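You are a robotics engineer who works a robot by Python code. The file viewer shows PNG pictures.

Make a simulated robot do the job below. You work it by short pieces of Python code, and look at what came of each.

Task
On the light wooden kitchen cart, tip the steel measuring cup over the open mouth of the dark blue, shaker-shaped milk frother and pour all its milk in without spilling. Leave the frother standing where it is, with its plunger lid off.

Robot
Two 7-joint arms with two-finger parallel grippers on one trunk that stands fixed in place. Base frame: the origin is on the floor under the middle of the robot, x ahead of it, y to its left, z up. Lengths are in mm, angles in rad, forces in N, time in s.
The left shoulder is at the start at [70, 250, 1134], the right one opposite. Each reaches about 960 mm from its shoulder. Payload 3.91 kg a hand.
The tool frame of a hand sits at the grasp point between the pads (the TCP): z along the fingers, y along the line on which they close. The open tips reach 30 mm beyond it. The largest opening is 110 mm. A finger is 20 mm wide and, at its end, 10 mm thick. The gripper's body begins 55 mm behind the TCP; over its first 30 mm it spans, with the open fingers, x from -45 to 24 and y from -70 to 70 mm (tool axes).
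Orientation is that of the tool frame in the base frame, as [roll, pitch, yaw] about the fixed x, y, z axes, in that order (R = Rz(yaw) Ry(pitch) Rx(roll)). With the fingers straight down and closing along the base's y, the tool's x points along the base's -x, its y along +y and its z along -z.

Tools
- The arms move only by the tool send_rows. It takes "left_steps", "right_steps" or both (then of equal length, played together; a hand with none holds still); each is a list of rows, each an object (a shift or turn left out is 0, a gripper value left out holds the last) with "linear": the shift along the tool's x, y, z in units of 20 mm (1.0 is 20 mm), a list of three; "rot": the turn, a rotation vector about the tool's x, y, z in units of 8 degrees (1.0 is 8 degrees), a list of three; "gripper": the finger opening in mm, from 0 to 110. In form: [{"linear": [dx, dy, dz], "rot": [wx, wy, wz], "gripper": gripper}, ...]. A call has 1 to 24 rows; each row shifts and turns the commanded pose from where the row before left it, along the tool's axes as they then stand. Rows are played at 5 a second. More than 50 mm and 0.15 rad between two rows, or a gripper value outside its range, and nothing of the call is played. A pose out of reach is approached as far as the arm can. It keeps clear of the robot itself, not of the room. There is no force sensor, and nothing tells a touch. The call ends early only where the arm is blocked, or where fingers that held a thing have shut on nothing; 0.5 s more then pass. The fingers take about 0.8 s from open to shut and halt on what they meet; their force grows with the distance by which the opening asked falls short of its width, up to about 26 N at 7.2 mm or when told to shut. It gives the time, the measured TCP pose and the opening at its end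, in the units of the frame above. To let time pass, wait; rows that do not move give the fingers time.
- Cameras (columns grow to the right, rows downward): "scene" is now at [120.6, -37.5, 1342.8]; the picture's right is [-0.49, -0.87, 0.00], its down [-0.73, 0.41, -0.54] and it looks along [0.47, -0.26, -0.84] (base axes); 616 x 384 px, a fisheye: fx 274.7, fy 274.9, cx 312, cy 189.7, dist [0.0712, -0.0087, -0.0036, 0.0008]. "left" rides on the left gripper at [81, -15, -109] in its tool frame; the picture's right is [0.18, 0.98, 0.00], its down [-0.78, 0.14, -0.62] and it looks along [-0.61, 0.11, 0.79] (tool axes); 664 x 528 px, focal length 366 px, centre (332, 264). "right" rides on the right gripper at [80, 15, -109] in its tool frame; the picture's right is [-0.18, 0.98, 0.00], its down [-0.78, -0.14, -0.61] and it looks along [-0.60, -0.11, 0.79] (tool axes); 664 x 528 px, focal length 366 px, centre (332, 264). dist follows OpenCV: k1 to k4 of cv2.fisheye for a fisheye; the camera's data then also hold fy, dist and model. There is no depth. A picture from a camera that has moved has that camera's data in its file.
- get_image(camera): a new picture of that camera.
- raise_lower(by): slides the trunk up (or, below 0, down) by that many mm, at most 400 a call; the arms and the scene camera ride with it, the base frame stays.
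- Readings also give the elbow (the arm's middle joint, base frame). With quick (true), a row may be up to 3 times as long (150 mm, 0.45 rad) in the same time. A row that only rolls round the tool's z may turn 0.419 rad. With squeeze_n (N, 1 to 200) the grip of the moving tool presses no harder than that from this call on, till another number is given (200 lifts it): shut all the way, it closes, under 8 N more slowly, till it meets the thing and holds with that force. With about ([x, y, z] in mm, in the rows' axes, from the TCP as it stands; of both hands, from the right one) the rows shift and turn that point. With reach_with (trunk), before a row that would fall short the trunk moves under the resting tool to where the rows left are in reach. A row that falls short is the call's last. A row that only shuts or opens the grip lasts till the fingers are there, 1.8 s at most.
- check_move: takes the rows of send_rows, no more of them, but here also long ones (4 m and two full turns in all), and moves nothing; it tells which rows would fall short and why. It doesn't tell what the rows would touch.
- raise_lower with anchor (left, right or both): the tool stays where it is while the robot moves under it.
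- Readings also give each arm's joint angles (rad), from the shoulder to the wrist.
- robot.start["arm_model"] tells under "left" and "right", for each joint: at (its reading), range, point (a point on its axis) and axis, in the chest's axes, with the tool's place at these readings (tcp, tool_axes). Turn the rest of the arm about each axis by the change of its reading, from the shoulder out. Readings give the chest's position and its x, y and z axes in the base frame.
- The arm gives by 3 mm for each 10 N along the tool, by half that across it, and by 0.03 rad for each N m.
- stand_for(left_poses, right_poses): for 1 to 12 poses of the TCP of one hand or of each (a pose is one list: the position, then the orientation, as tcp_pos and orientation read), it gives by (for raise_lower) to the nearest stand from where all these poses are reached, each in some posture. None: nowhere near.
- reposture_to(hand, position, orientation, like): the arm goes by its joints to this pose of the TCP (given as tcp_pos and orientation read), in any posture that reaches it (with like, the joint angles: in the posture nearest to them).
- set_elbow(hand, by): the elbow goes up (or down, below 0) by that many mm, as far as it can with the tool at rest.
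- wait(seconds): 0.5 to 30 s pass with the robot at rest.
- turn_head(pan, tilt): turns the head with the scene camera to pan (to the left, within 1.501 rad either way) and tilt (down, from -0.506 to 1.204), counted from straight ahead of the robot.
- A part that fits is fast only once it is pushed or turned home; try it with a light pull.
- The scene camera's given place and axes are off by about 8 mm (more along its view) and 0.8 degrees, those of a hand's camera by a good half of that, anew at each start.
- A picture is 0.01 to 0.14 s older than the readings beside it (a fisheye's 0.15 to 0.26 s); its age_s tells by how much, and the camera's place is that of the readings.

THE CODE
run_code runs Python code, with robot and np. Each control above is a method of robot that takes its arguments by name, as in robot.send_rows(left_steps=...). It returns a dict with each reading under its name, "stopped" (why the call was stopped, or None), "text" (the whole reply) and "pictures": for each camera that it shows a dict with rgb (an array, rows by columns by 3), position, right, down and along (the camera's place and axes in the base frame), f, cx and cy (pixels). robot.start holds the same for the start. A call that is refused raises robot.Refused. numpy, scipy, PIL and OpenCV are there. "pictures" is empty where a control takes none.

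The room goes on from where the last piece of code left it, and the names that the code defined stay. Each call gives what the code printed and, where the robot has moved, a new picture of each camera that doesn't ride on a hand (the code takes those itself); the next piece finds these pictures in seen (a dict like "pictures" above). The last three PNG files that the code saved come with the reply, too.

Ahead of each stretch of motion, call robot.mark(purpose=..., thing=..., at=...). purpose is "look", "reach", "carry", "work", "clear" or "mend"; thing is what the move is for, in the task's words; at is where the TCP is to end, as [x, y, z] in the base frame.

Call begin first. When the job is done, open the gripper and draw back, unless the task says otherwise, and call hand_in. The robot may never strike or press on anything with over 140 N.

Request:
begin()

```text
The code runs in /workdir/runs/start0.
time: 0.0
left_tcp_pos: [491.8, 95.5, 1345.9]
left_orientation: [-3.141, -0.002, -3.14]
left_gripper_width: 110.1
left_joint angles: [2.25, 0.436, -1.435, 1.466, -0.951, 2.009, -1.925]
left_elbow: [357.3, 400.4, 1369.3]
right_tcp_pos: [382.3, -186.7, 1286.1]
right_orientation: [3.141, -0.001, 3.141]
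right_gripper_width: 109.9
right_joint angles: [2.161, 0.754, -1.255, 1.951, -0.838, 2.009, -1.7]
right_elbow: [320.3, -510.7, 1311.0]
trunk travel left (down, up): [-569.0, 371.0]
chest position: [3.7, -0.5, 1133.7]
chest axes: [[1.0, 0.0, -0.0035], [0.0, 1.0, 0.0005], [0.0035, -0.0005, 1.0]]
head pan, tilt: [-0.51, 0.997]
at 0 s; pictures: scene
```

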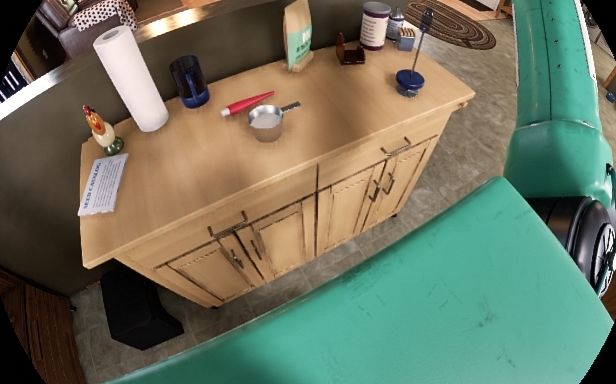

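```python
import cv2
from PIL import Image
print(robot.start.keys())
print(robot.start['arm_model'])
P={}
for c in ['scene','left','right']:
    r=robot.get_image(camera=c)
    p=r['pictures'][c]; P[c]=p
    print(c,{k:v for k,v in p.items() if k!='rgb'})
    im=Image.fromarray(p['rgb'])
    im.resize((im.width*2,im.height*2),Image.LANCZOS).save(c+'.png')
```

```text
dict_keys(['stopped', 'text', 'time', 'left_tcp_pos', 'left_orientation', 'left_gripper_width', 'left_joint angles', 'left_elbow', 'right_tcp_pos', 'right_orientation', 'right_gripper_width', 'right_joint angles', 'right_elbow', 'trunk travel left (down, up)', 'chest position', 'chest axes', 'head pan, tilt', 'pictures', 'arm_model'])
{'left': {'at': [2.24921, 0.43563, -1.43466, 1.46573, -0.95138, 2.00957, -1.92527], 'range': [[-1.15192, 2.96706], [-0.40143, 2.56563], [-2.56563, 2.56563], [0.03491, 2.51327], [-2.86234, 2.86234], [-2.00713, 2.00713], [-3.00197, 3.00197]], 'point': [[66.1, 174.9, 0.5], [66.1, 250.5, 0.4], [150.5, 301.2, 69.0], [352.4, 401.4, 236.3], [402.8, 311.2, 297.5], [481.2, 97.7, 404.9], [481.5, 97.6, 349.9]], 'axis': [[0.0, -1.0, 0.0005], [-0.6303, 0.0004, 0.7764], [-0.7039, -0.4222, -0.5712], [0.6689, -0.1233, -0.7331], [-0.3116, 0.8488, -0.4271], [0.9378, 0.347, 0.0054], [-0.0059, 0.0004, 1.0]], 'slides': [False, False, False, False, False, False, False], 'tcp': [482.3, 97.6, 214.9], 'tool_axes': [[-1.0, 0.0001, -0.0059], [0.0001, 1.0, -0.0004], [0.0059, -0.0004, -1.0]]}, 'right': {'at': [2.16054, 0.75381, -1.25437, 1.95198, -0.83863, 2.00922, -1.69995], 'range': [[-1.15192, 2.96706], [-0.40143, 2.56563], [-2.56563, 2.56563], [0.03491, 2.51327], [-2.86234, 2.86234], [-2.00713, 2.00713], [-3.00197, 3.00197]], 'point': [[66.1, -173.9, 0.6], [66.1, -249.5, 0.7], [138.6, -331.6, 49.6], [315.2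, -509.3, 176.2], [342.6, -410.6, 238.8], [371.4, -184.6, 345.7], [371.7, -184.6, 290.7]], 'axis': [[0.0, -1.0, 0.0005], [0.559, -0.0004, -0.8292], [0.6045, -0.6843, 0.4079], [-0.7079, -0.2266, 0.669], [0.1142, 0.898, 0.425], [-0.9916, 0.1291, -0.0063], [0.0063, -0.0003, -1.0]], 'slides': [False, False, False, False, False, False, False], 'tcp': [372.6, -184.7, 155.7], 'tool_axes': [[-1.0, 0.0003, -0.0063], [0.0003, 1.0, -0.0003], [0.0063, -0.0003, -1.0]]}}
scene {'position': array([ 120.6,  -37.5, 1342.8]), 'right': array([-0.4882, -0.8727,  0.0013]), 'down': array([-0.7346,  0.4101, -0.5406]), 'along': array([ 0.4712, -0.2649, -0.8413]), 'f': 274.7, 'cx': 312.0, 'cy': 189.7, 'fy': 274.9, 'dist': array([ 0.0712, -0.0087, -0.0036,  0.0008]), 'model': 'fisheye', 'age_s': 0.211}
left {'position': array([ 411.6,   81.7, 1454.9]), 'right': array([-0.1783,  0.984 ,  0.0016]), 'down': array([0.7761, 0.1397, 0.6149]), 'along': array([ 0.6048,  0.1108, -0.7886]), 'f': 365.8, 'cx': 332.0, 'cy': 264.0, 'age_s': 0.032}
right {'position': array([ 301.6, -171.8, 1393.3]), 'right': array([1.789e-01, 9.838e-01, 9.000e-04]), 'down': array([ 0.7761, -0.1418,  0.6146]), 'along': array([ 0.6048, -0.1093, -0.7889]), 'f': 365.8, 'cx': 332.0, 'cy': 264.0, 'age_s': 0.025}
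at 0 s; pictures: scene.png, left.png, right.png
```

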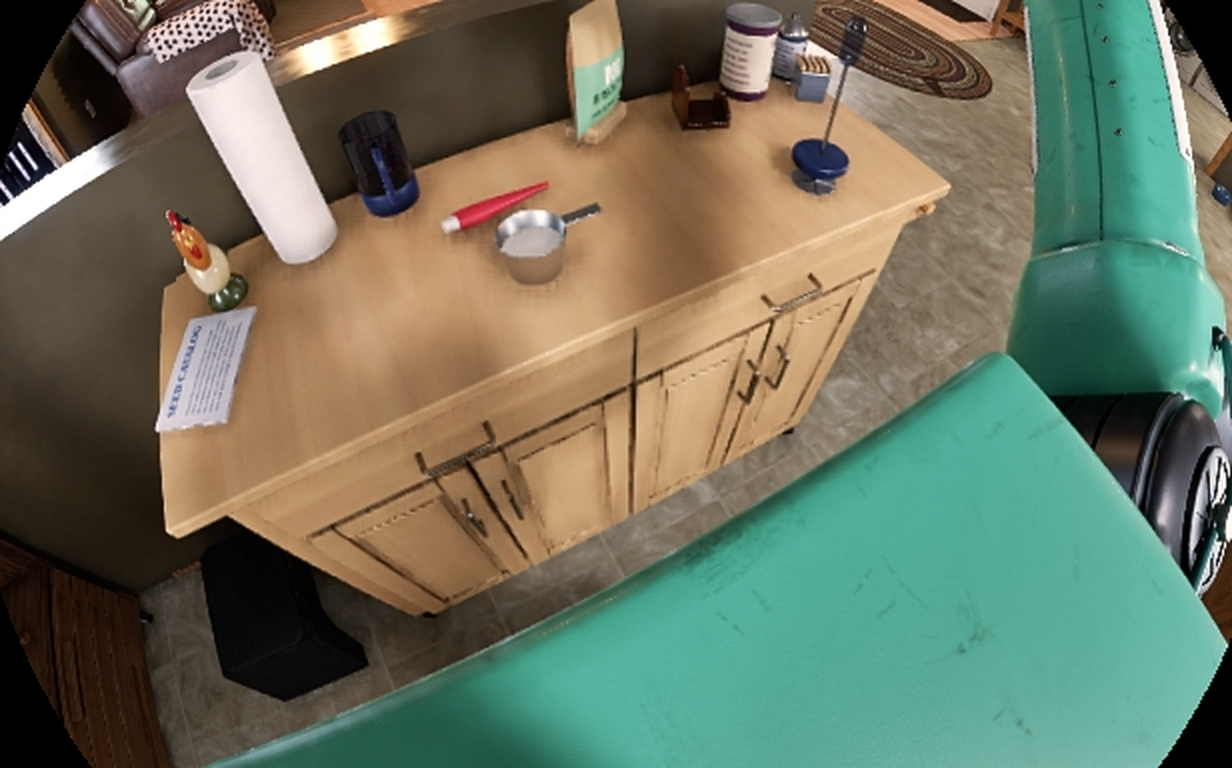

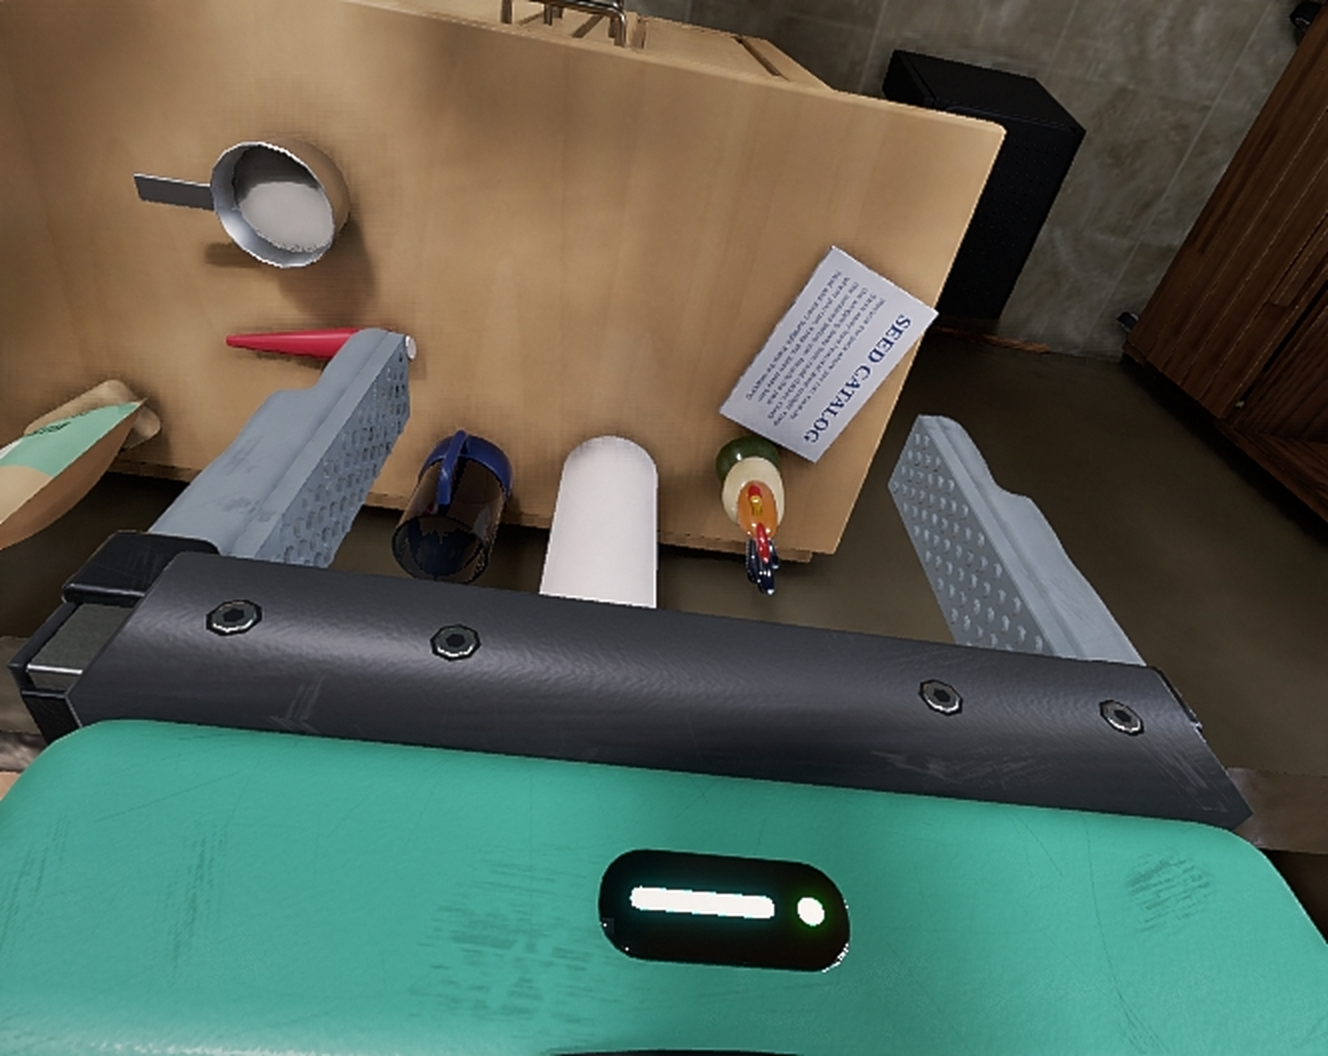

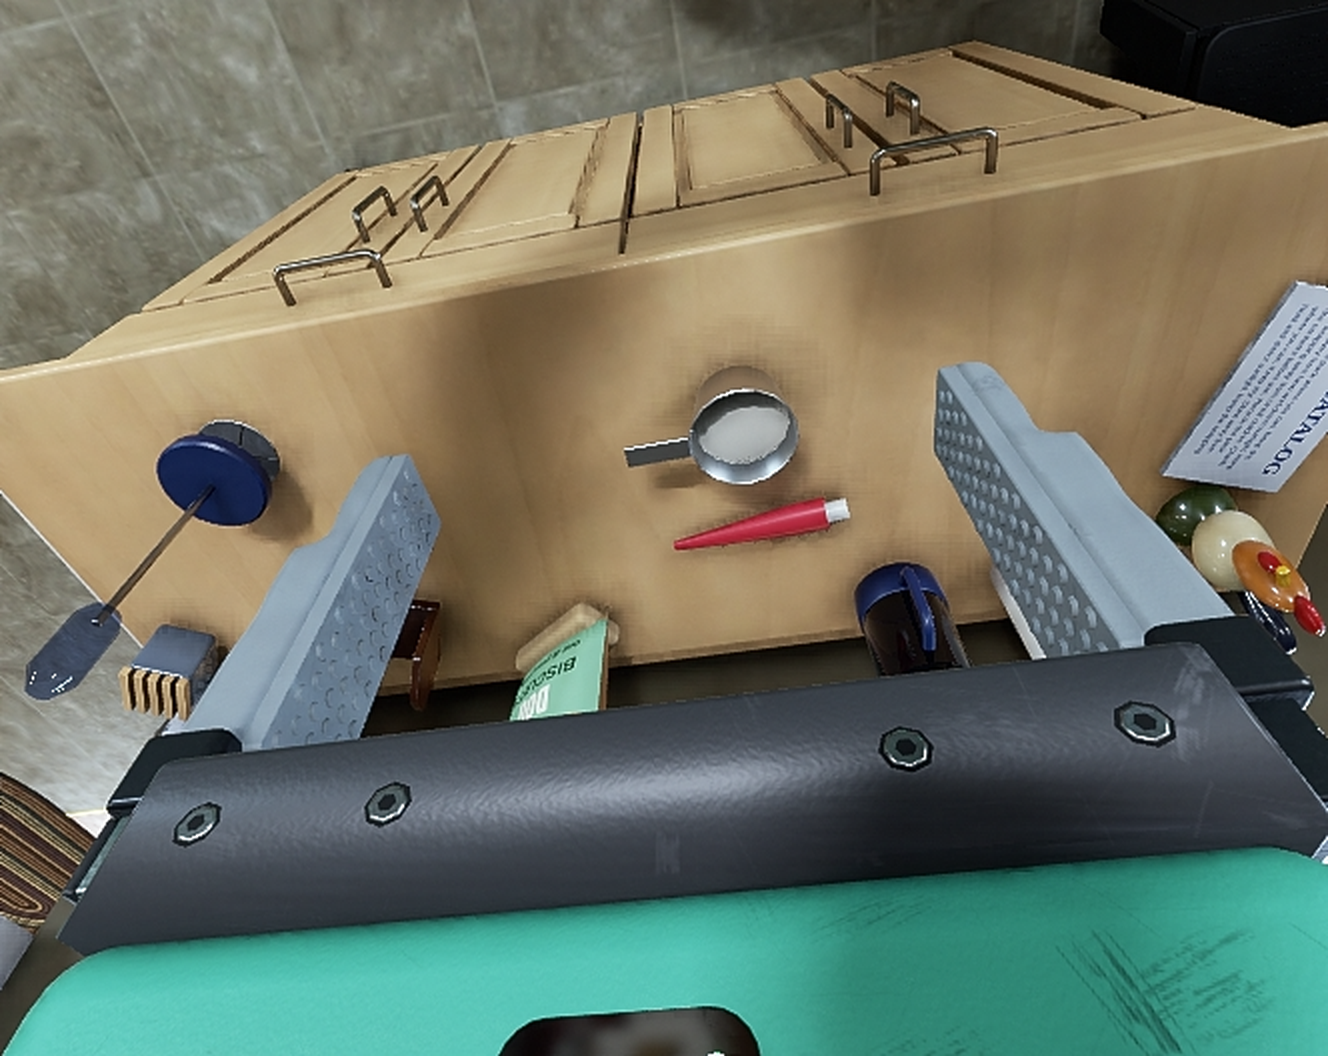

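```python
from PIL import ImageDraw
def crop(p,box,s=8,name='c.png',pts=None):
    im=Image.fromarray(p['rgb']).crop(box).resize(((box[2]-box[0])*s,(box[3]-box[1])*s),Image.BICUBIC)
    d=ImageDraw.Draw(im)
    for x in range((box[0]//10+1)*10,box[2],10):
        X=(x+0.5-box[0])*s; d.line([(X,0),(X,8)],fill='yellow'); d.text((X-8,9),str(x),fill='yellow')
    for y in range((box[1]//10+1)*10,box[3],10):
        Y=(y+0.5-box[1])*s; d.line([(0,Y),(8,Y)],fill='yellow'); d.text((10,Y-5),str(y),fill='yellow')
    if pts is not None:
        for (x,y) in pts:
            X=(x+0.5-box[0])*s;Y=(y+0.5-box[1])*s
            d.ellipse([X-1.5,Y-1.5,X+1.5,Y+1.5],fill='lime')
    if name: im.save(name)
    return im
def ray(p,u,v):
    if p.get('model')=='fisheye':
        K=np.array([[p['f'],0,p['cx']],[0,p['fy'],p['cy']],[0,0,1.]])
        x,y=cv2.fisheye.undistortPoints(np.array([[[u,v]]],float),K,np.array(p['dist']))[0,0]
    else:
        x=(u-p['cx'])/p['f'];y=(v-p['cy'])/p['f']
    d=x*p['right']+y*p['down']+p['along']
    return np.array(p['position'],float),d/np.linalg.norm(d)
def proj(p,X):
    X=np.atleast_2d(X)-p['position']
    c=np.stack([X@p['right'],X@p['down'],X@p['along']],1)
    if p.get('model')=='fisheye':
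        K=np.array([[p['f'],0,p['cx']],[0,p['fy'],p['cy']],[0,0,1.]])
        return cv2.fisheye.projectPoints(c[None],np.zeros(3),np.zeros(3),K,np.array(p['dist']))[0][0]
    return np.stack([p['cx']+p['f']*c[:,0]/c[:,2],p['cy']+p['f']*c[:,1]/c[:,2]],1)
def tri(obs):
    A=np.zeros((3,3));b=np.zeros(3);R=[]
    for p,u,v in obs:
        o,d=ray(p,u,v);M=np.eye(3)-np.outer(d,d);A+=M;b+=M@o;R.append((o,M))
    X=np.linalg.solve(A,b)
    return X.round(1),[round(float(np.linalg.norm(M@(X-o))),1) for o,M in R]
def onz(p,u,v,z):
    o,d=ray(p,u,v);return o+d*(z-o[2])/d[2]
crop(P['scene'],(160,45,310,150),8,'a.png')
crop(P['left'],(55,55,275,305),5,'b.png')
crop(P['right'],(300,170,500,345),6,'c.png')
```

```text
at 0 s; pictures: a.png, b.png, c.png
```

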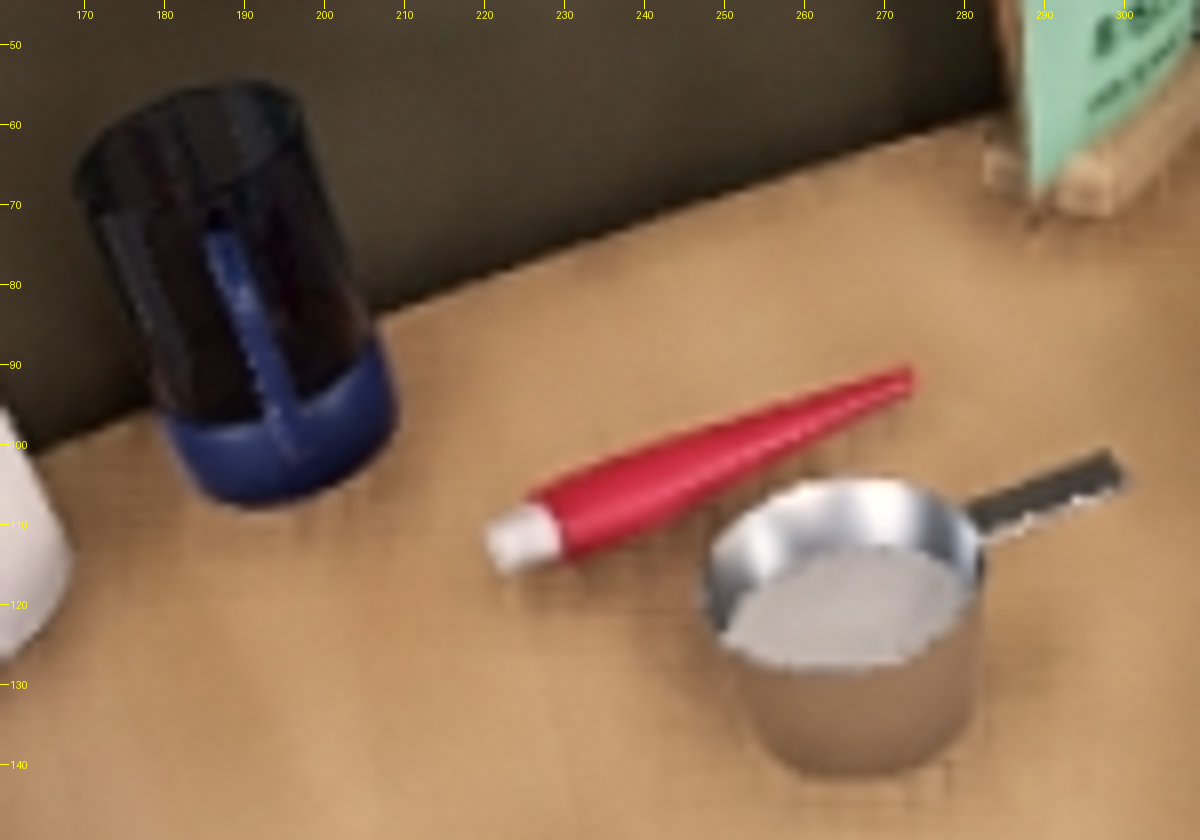

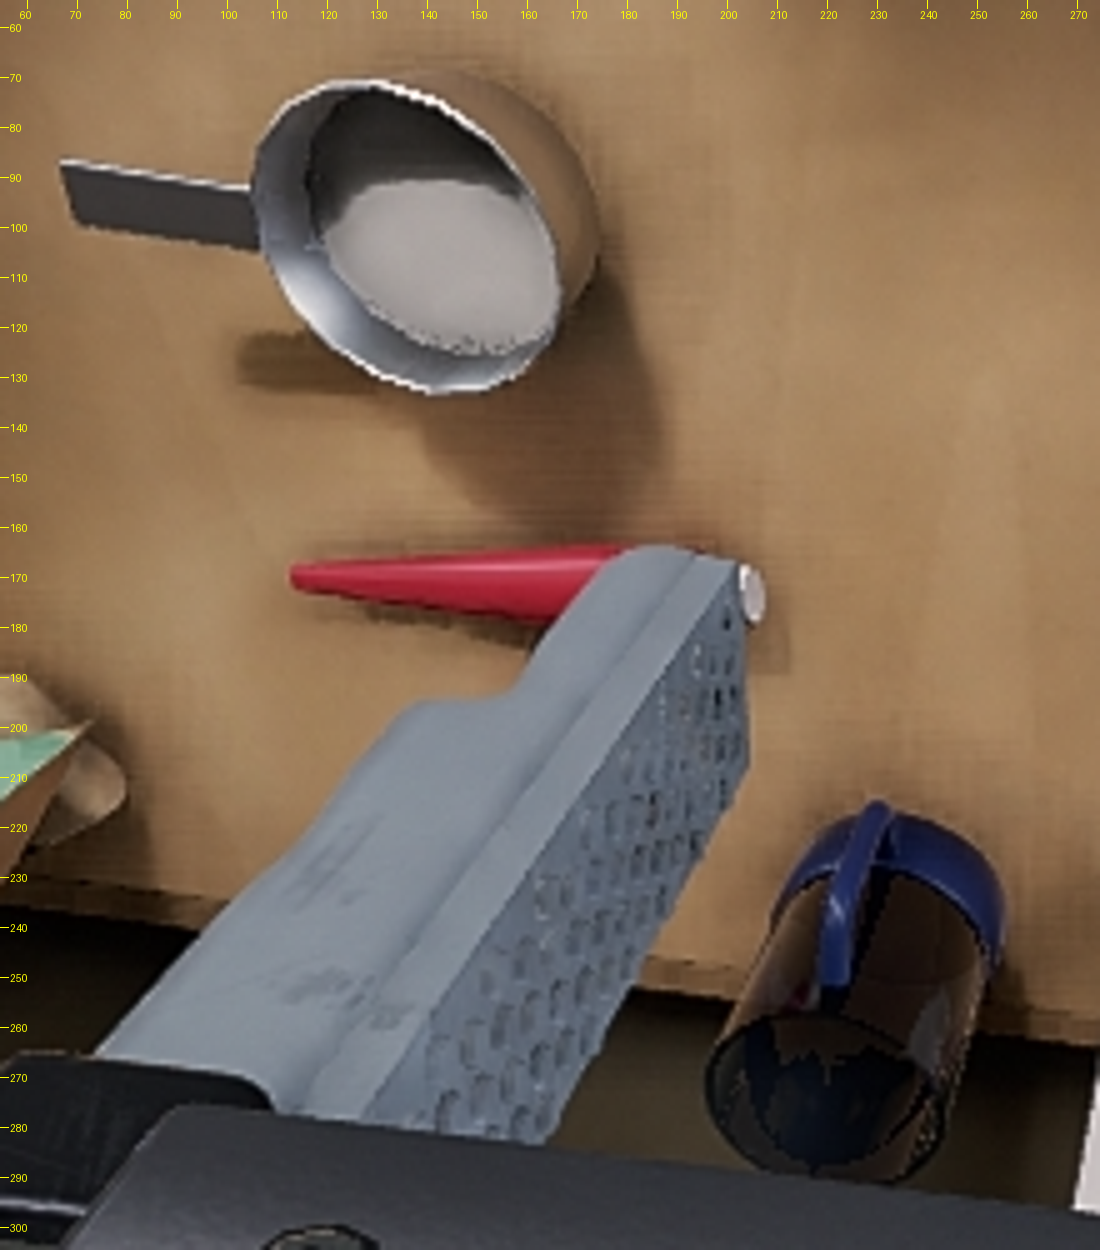

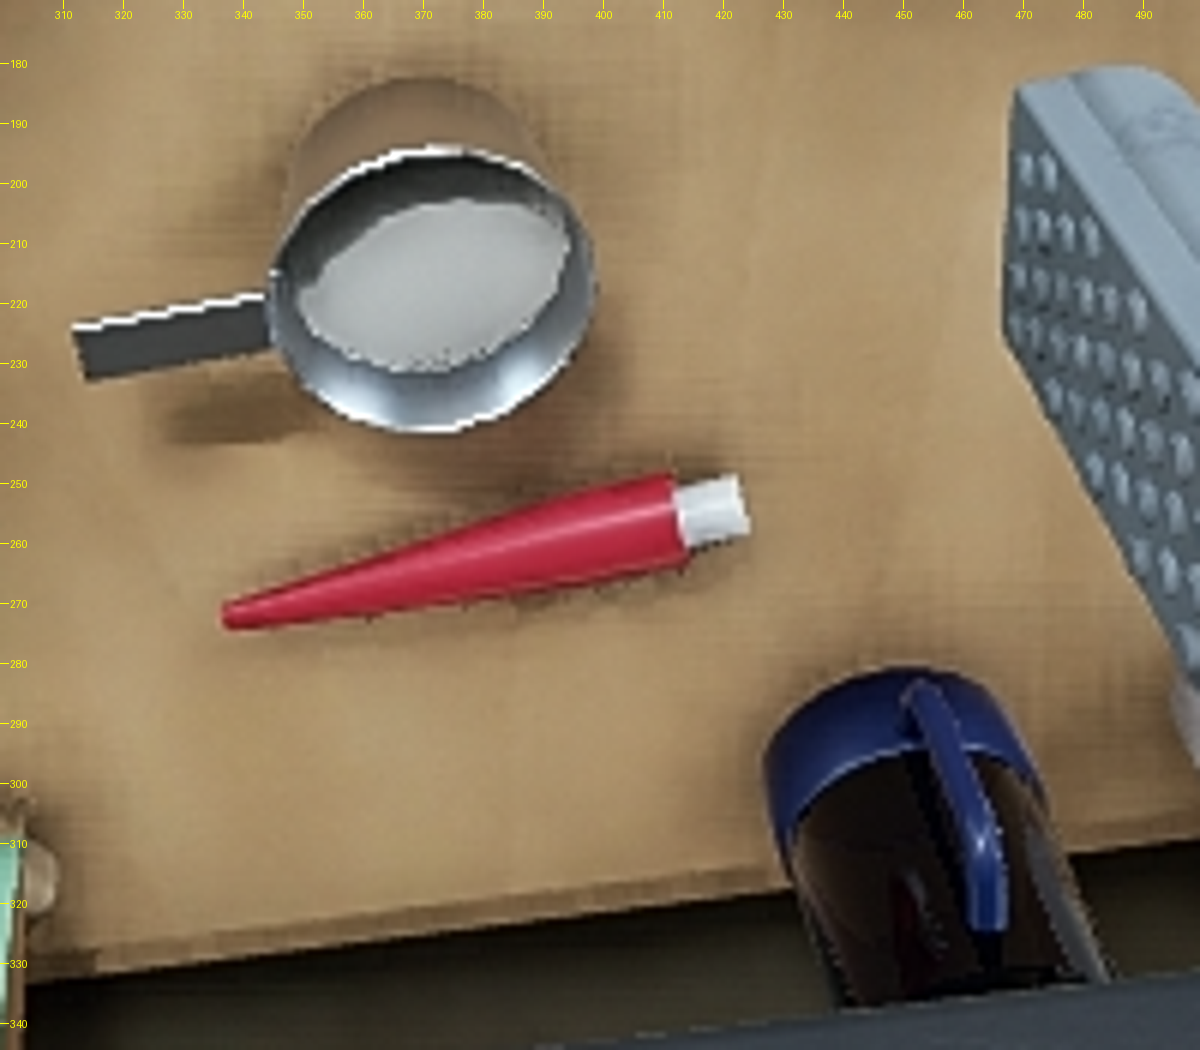

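```python
S,L,Rr=P['scene'],P['left'],P['right']
print('handle near corner',tri([(S,300.3,104.5),(L,66.5,86.5),(Rr,311.5,224)]), tri([(L,66.5,86.5),(Rr,311.5,224)]))
print('handle far corner',tri([(S,298,100.5),(L,69.5,99.5),(Rr,313.5,233)]), tri([(L,69.5,99.5),(Rr,313.5,233)]))
print('tube tip',tri([(S,273.5,92),(L,112.5,170),(Rr,336.5,272)]), tri([(L,112.5,170),(Rr,336.5,272)]))
print('tube cap',tri([(S,221,113),(L,205,173.5),(Rr,423,253.5)]))
print('frother handle top',tri([(S,187,73.5),(L,221.5,251.5),(Rr,464,324.5)]),tri([(L,221.5,251.5),(Rr,464,324.5)]))
print('catalog c1',tri([(S,128,153.5),(L,359.5,205),(Rr,580.5,237)]), tri([(L,359.5,205),(Rr,580.5,237)]))
print('catalog c2',tri([(S,113.5,211),(L,416.5,123),(Rr,648.5,140.5)]), tri([(L,416.5,123),(Rr,648.5,140.5)]))
from scipy.optimize import least_squares
rimL=[(104.8,93),(106.3,84),(112,75.6),(121,71.3),(130,71),(141,74.3),(151,81),(160,92),(165.5,105),(166.7,114),(165,122),(158,129.5),(150,132.7),(141,133),(131,130),(120,123),(111,113),(106.5,103)]
rimR=[(344.3,221),(346,213),(351,204),(358,198),(366,195),(373,194.2),(381,195.6),(389,200),(396,208),(398.7,217),(396.5,226),(390,234.5),(381,240),(371,241.5),(361,240),(352,235),(346.5,228)]
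rimS=[(247.5,117),(249,112),(254,107.5),(260,105),(268,104.3),(275,105.3),(280,109),(282.3,114),(280.5,120),(275,125),(268,127.8),(260,128.3),(253,126.5),(249,123)]
def fitcirc(obs,x0):
    def res(x):
        r=[]
        for p,pts in obs:
            for u,v in pts:
                X=onz(p,u,v,x[2]); r.append(np.hypot(X[0]-x[0],X[1]-x[1])-x[3])
        return np.array(r)
    s=least_squares(res,x0); return s.x.round(1),np.std(s.fun).round(2)
print(fitcirc([(L,rimL),(Rr,rimR)],[550,-130,950,40]))
print(fitcirc([(L,rimL),(Rr,rimR),(S,rimS)],[550,-130,950,40]))
print(fitcirc([(L,rimL),(S,rimS)],[550,-130,950,40]))
print(fitcirc([(Rr,rimR),(S,rimS)],[550,-130,950,40]))
def bright(p,g=0.5):
    q=dict(p); q['rgb']=(255*(p['rgb']/255.)**g).astype(np.uint8); return q
crop(bright(S),(160,45,220,115),14,'a.png')
crop(bright(L),(185,205,265,300),11,'b.png')
```

```text
handle near corner (array([ 590.4, -260.1,  908.7]), [8.2, 4.4, 4.0]) (array([ 591.8, -256.6,  906.3]), [0.1, 0.1])
handle far corner (array([ 607.5, -261.3,  908.2]), [9.5, 5.0, 4.7]) (array([ 609.1, -257.2,  905.7]), [0.2, 0.2])
tube tip (array([ 731.4, -245.7,  860.6]), [8.7, 4.2, 5.0]) (array([ 732.4, -241.4,  859.5]), [1.1, 1.1])
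tube cap (array([702.5, -85.5, 878.2]), [7.1, 4.4, 2.8])
frother handle top (array([789.1, -38.5, 973.2]), [8.6, 6.3, 2.5]) (array([792.8, -34. , 968.5]), [1.5, 1.5])
catalog c1 (array([722.5, 184.9, 865.6]), [7.1, 4.7, 3.3]) (array([722.5, 188.6, 866.3]), [1.8, 1.8])
catalog c2 (array([564.7, 243.9, 862.1]), [6.3, 2.1, 4.5]) (array([563. , 243.8, 869.5]), [0.4, 0.4])
(array([ 596.8, -163.7,  910.7,   41.3]), np.float64(0.5))
(array([ 595.9, -167.3,  911.9,   41.6]), np.float64(4.31))
(array([ 599. , -171.1,  907. ,   42.1]), np.float64(4.66))
(array([ 587.3, -168.4,  921.7,   40.6]), np.float64(4.09))
at 0 s; pictures: a.png, b.png
```

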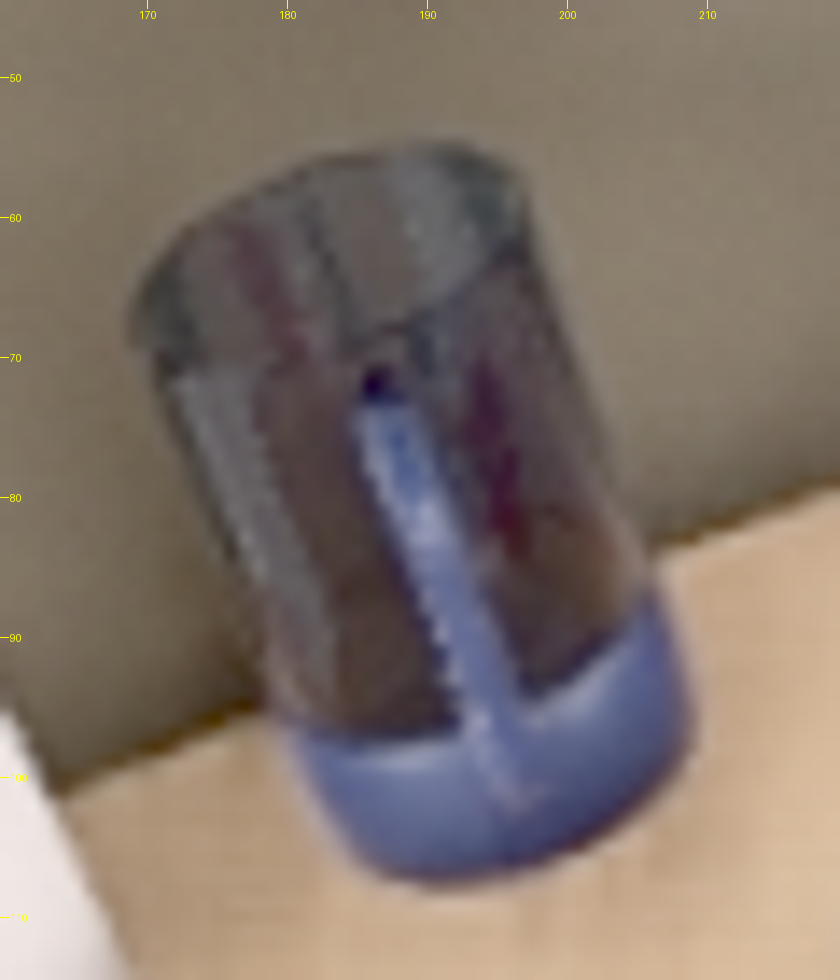

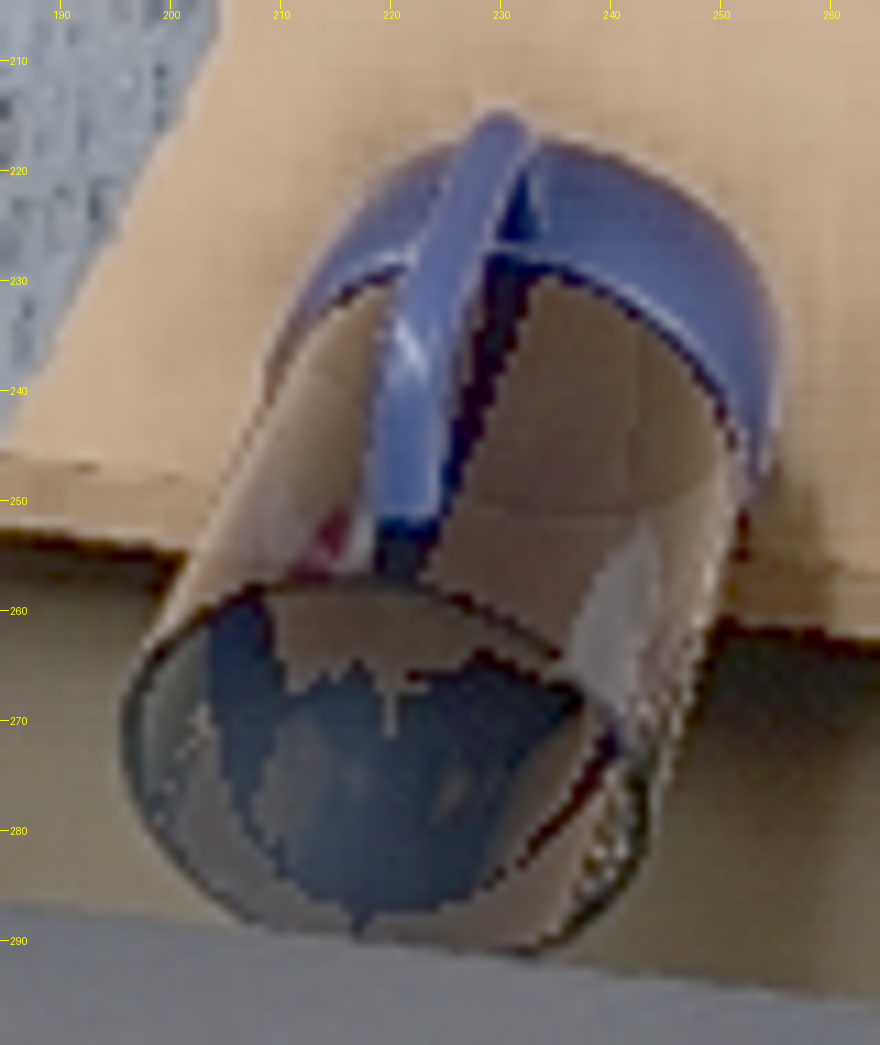

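```python
frL=[(195.5,271),(197,265.5),(201.5,260.5),(208,257.8),(215,257.2),(226,259.3),(235,264),(241,271),(243.5,278),(241.5,285.5),(235,290.5),(207,288),(200,282),(196.8,277)]
frS=[(168.5,67),(171,62.5),(176,58.5),(183,55.5),(190,54.5),(195,56),(197.3,59.5),(195.5,63.5),(190,67),(183,70),(175,71),(170.5,70)]
print(fitcirc([(L,frL),(S,frS)],[825,-25,985,40]))
for z in [970,980,990,1000]:
    def f(p,pts):
        X=np.array([onz(p,u,v,z) for u,v in pts])
        s=least_squares(lambda x:np.hypot(X[:,0]-x[0],X[:,1]-x[1])-x[2],[X[:,0].mean(),X[:,1].mean(),40]);return s.x.round(1),s.fun.std().round(1)
    print(z,f(L,frL),f(S,frS))
crop(bright(S,0.6),(0,0,340,170),4,'a.png')
crop(bright(L,0.6),(250,190,664,430),3,'b.png')
crop(bright(Rr,0.6),(415,265,535,345),10,'c.png')
```

```text
(array([829.7, -38.4, 987.1,  39.7]), np.float64(5.79))
970 (array([842.9, -36.1,  40.2]), np.float64(0.5)) (array([865.6, -47.8,  42.3]), np.float64(1.0))
980 (array([834. , -33.7,  39.3]), np.float64(0.5)) (array([845.6, -47.5,  41.1]), np.float64(1.0))
990 (array([825.1, -31.3,  38.5]), np.float64(0.5)) (array([825.6, -47.2,  40. ]), np.float64(0.9))
1000 (array([816.2, -28.9,  37.7]), np.float64(0.5)) (array([805.6, -46.9,  38.9]), np.float64(0.9))
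at 0 s; pictures: a.png, b.png, c.png
```

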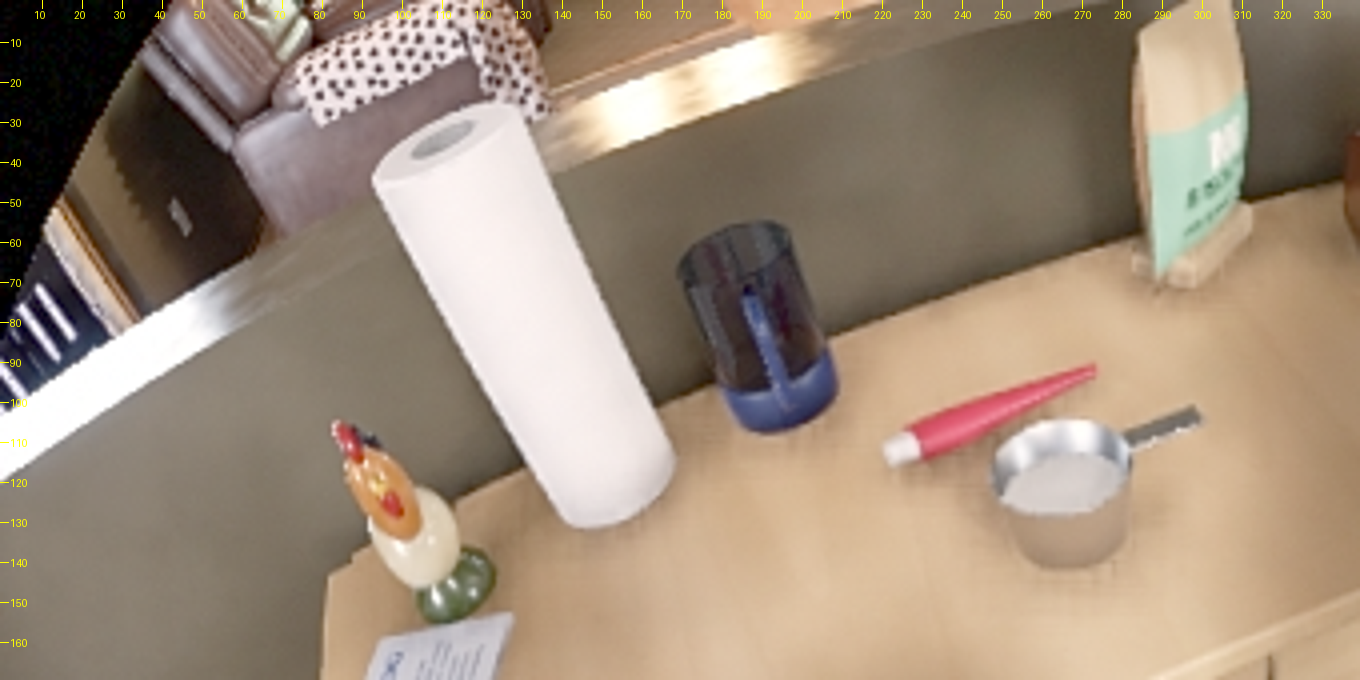

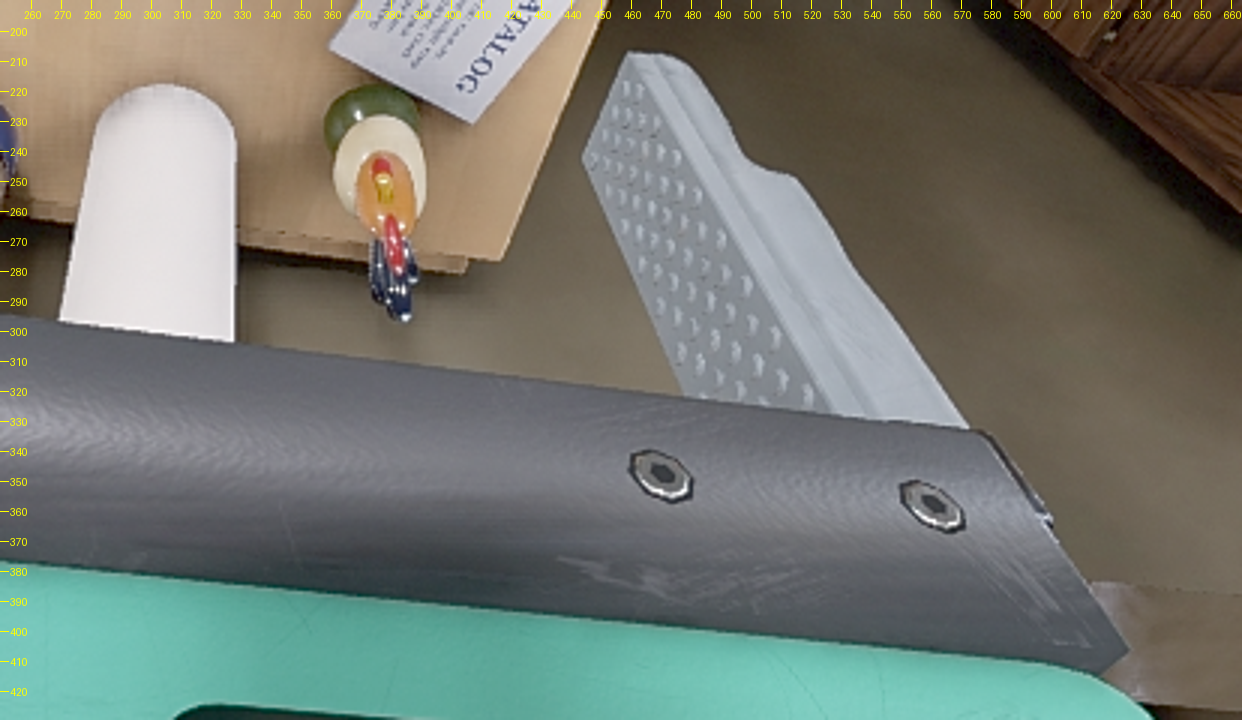

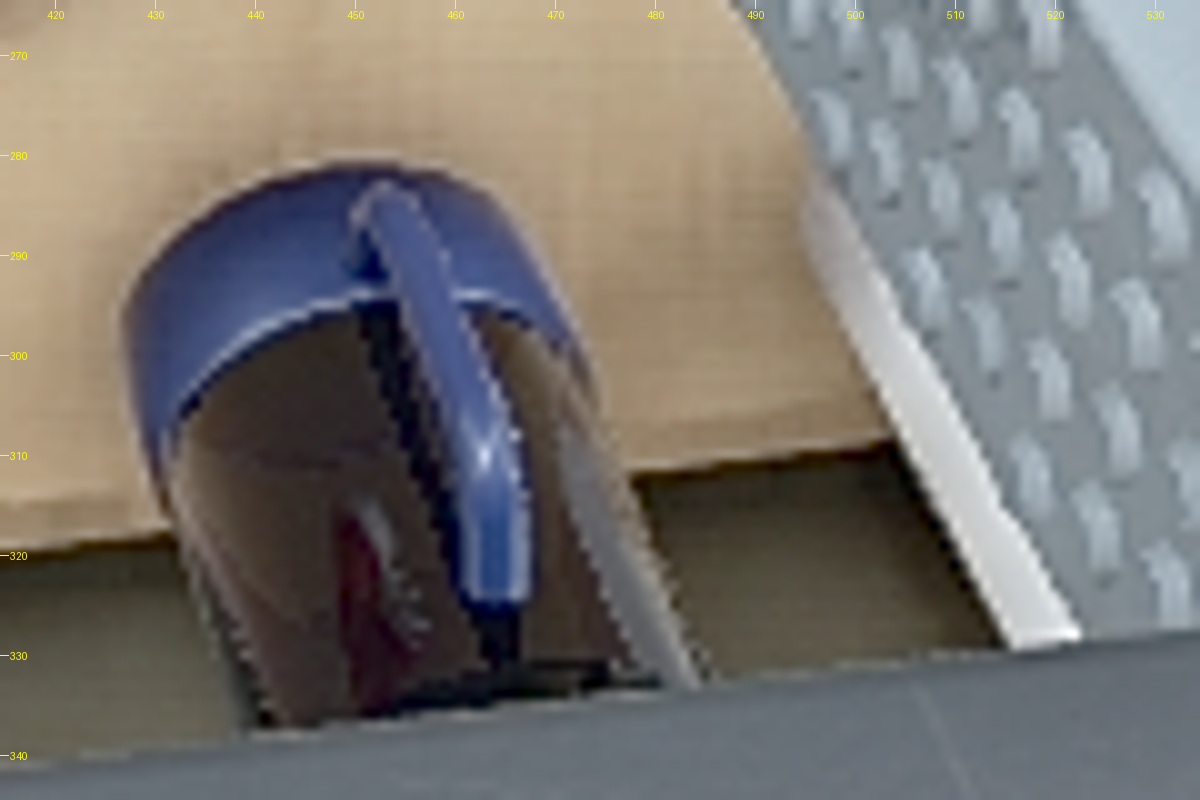

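```python
crop(S,(70,130,260,280),7,'a.png')
crop(L,(345,45,515,290),5,'b.png')
crop(Rr,(410,30,664,260),5,'c.png')
```

```text
at 0 s; pictures: a.png, b.png, c.png
```

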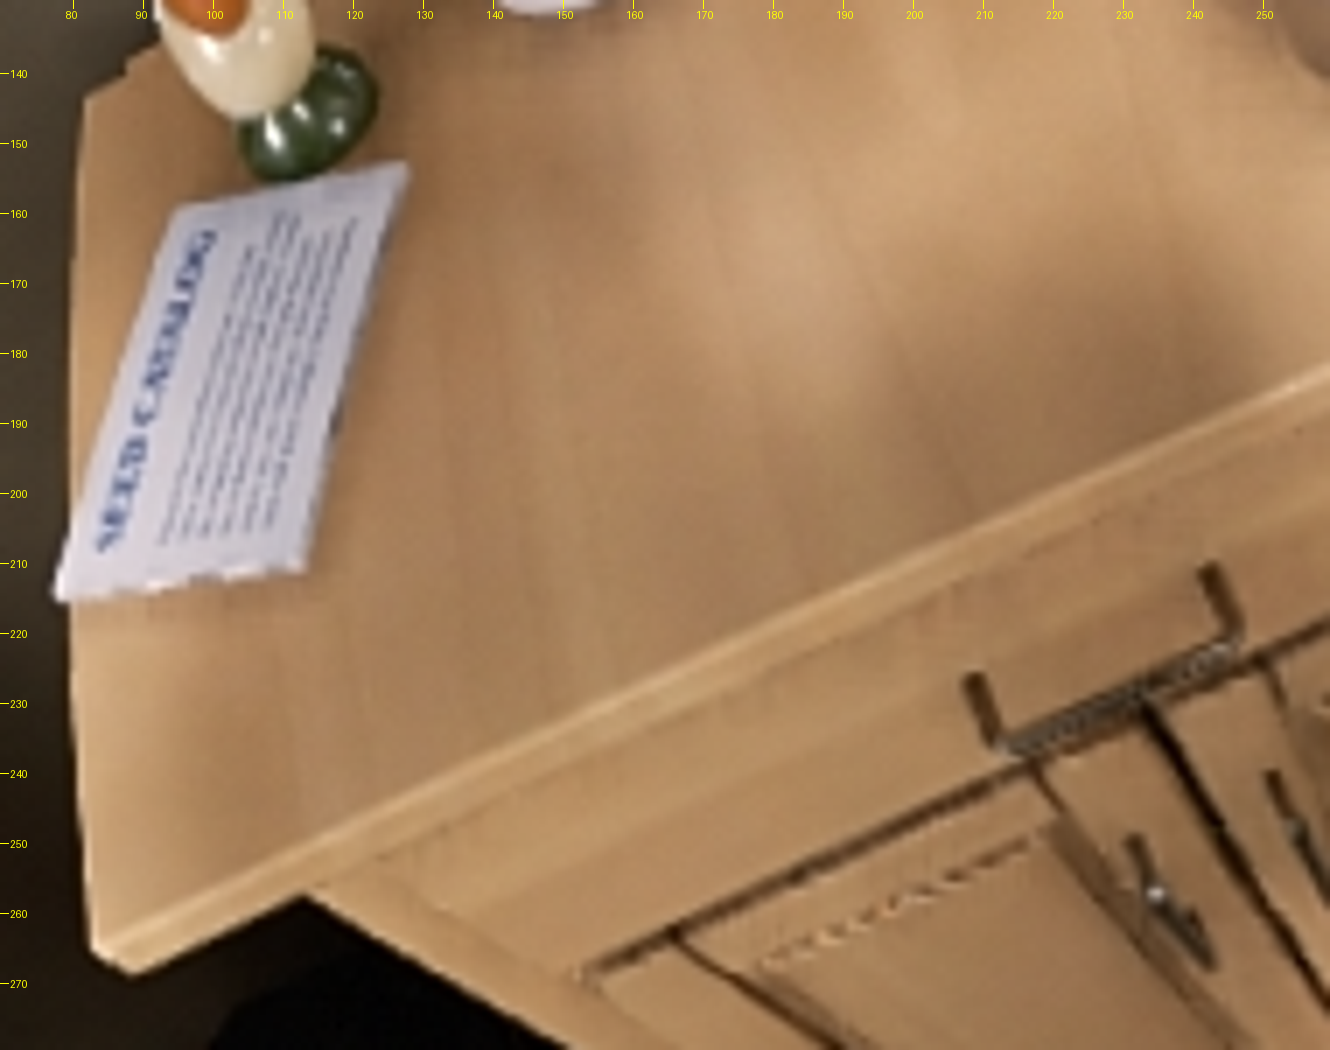

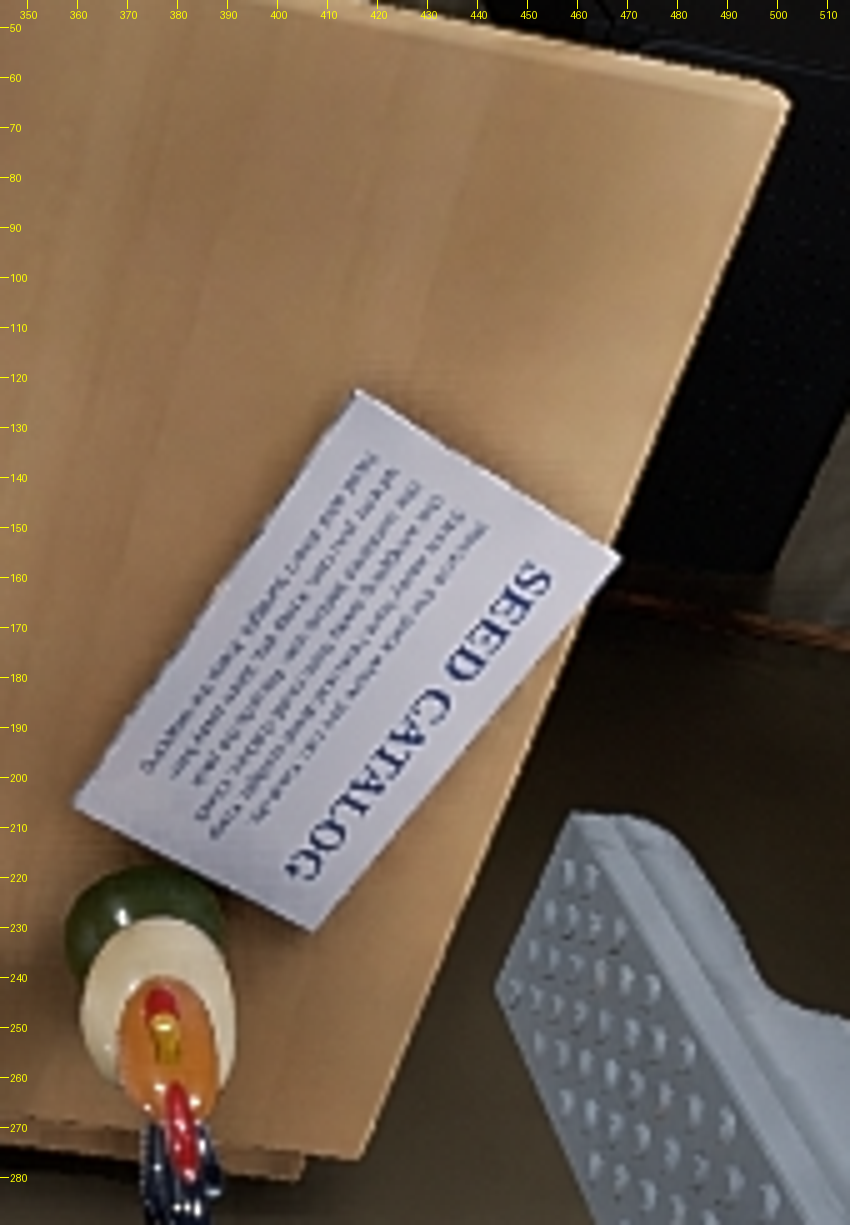

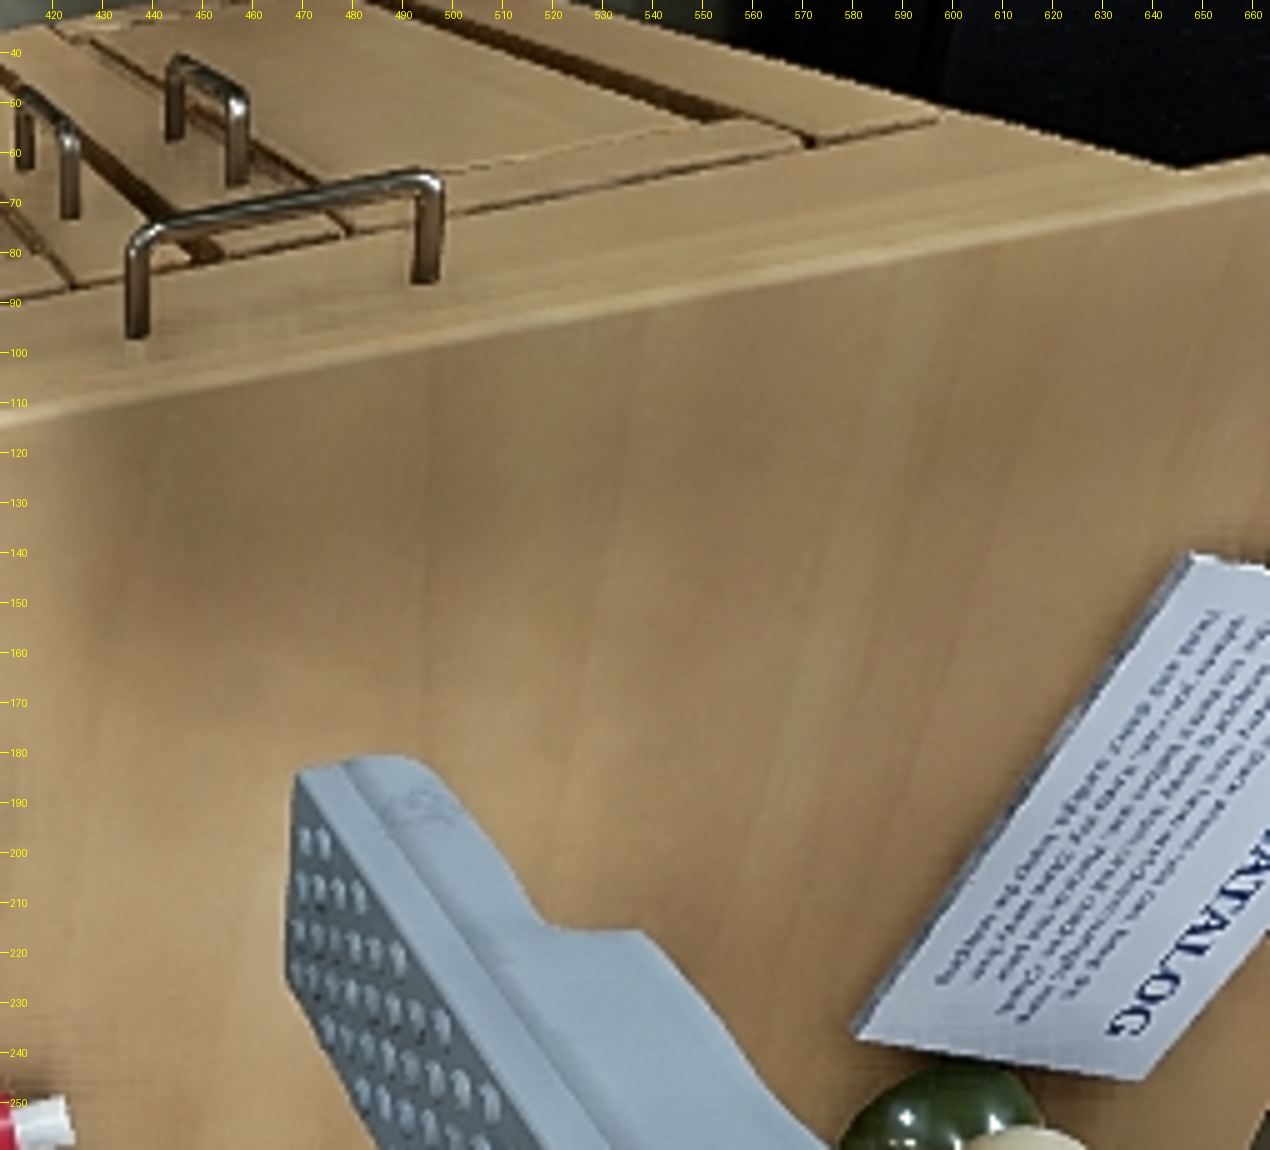

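```python
from scipy.spatial.transform import Rotation as Rot
def pose(r,h): return np.array(r[h+'_tcp_pos'],float),Rot.from_euler('xyz',r[h+'_orientation']).as_matrix()
st=robot.start
ims=[]
for h,p in (('right',Rr),('left',L)):
    t,R=pose(st,h)
    for sy in (-1,1):
        pts=np.array([[x,sy*55,z] for x in (10,-10) for z in (30,0,-30)],float)
        uv=proj(p,pts@R.T+t); print(h,sy,uv.round(1).tolist())
        c=uv[[0,3]].mean(0).astype(int)
        ims.append(crop(p,(c[0]-45,c[1]-35,c[0]+45,c[1]+55),6,None,uv))
W=Image.new('RGB',(1080,1080))
for i,im in enumerate(ims): W.paste(im,(540*(i%2),540*(i//2)))
W.save('a.png')
crop(S,(300,0,480,210),6,'b.png')
crop(Rr,(0,40,330,360),4,'c.png')
```

```text
right -1 [[202.3, 218.8], [179.6, 260.9], [147.3, 320.9], [219.2, 255.2], [201.1, 299.7], [176.0, 361.3]]
right 1 [[461.8, 176.4], [486.8, 214.5], [523.7, 270.7], [460.1, 218.8], [482.6, 260.9], [514.6, 320.9]]
left -1 [[199.8, 173.0], [174.7, 210.3], [137.8, 265.1], [201.7, 215.4], [179.2, 256.7], [147.3, 315.4]]
left 1 [[457.9, 214.7], [480.0, 255.9], [511.2, 314.4], [441.5, 251.2], [459.1, 294.9], [483.4, 355.0]]
at 0 s; pictures: a.png, b.png, c.png
```

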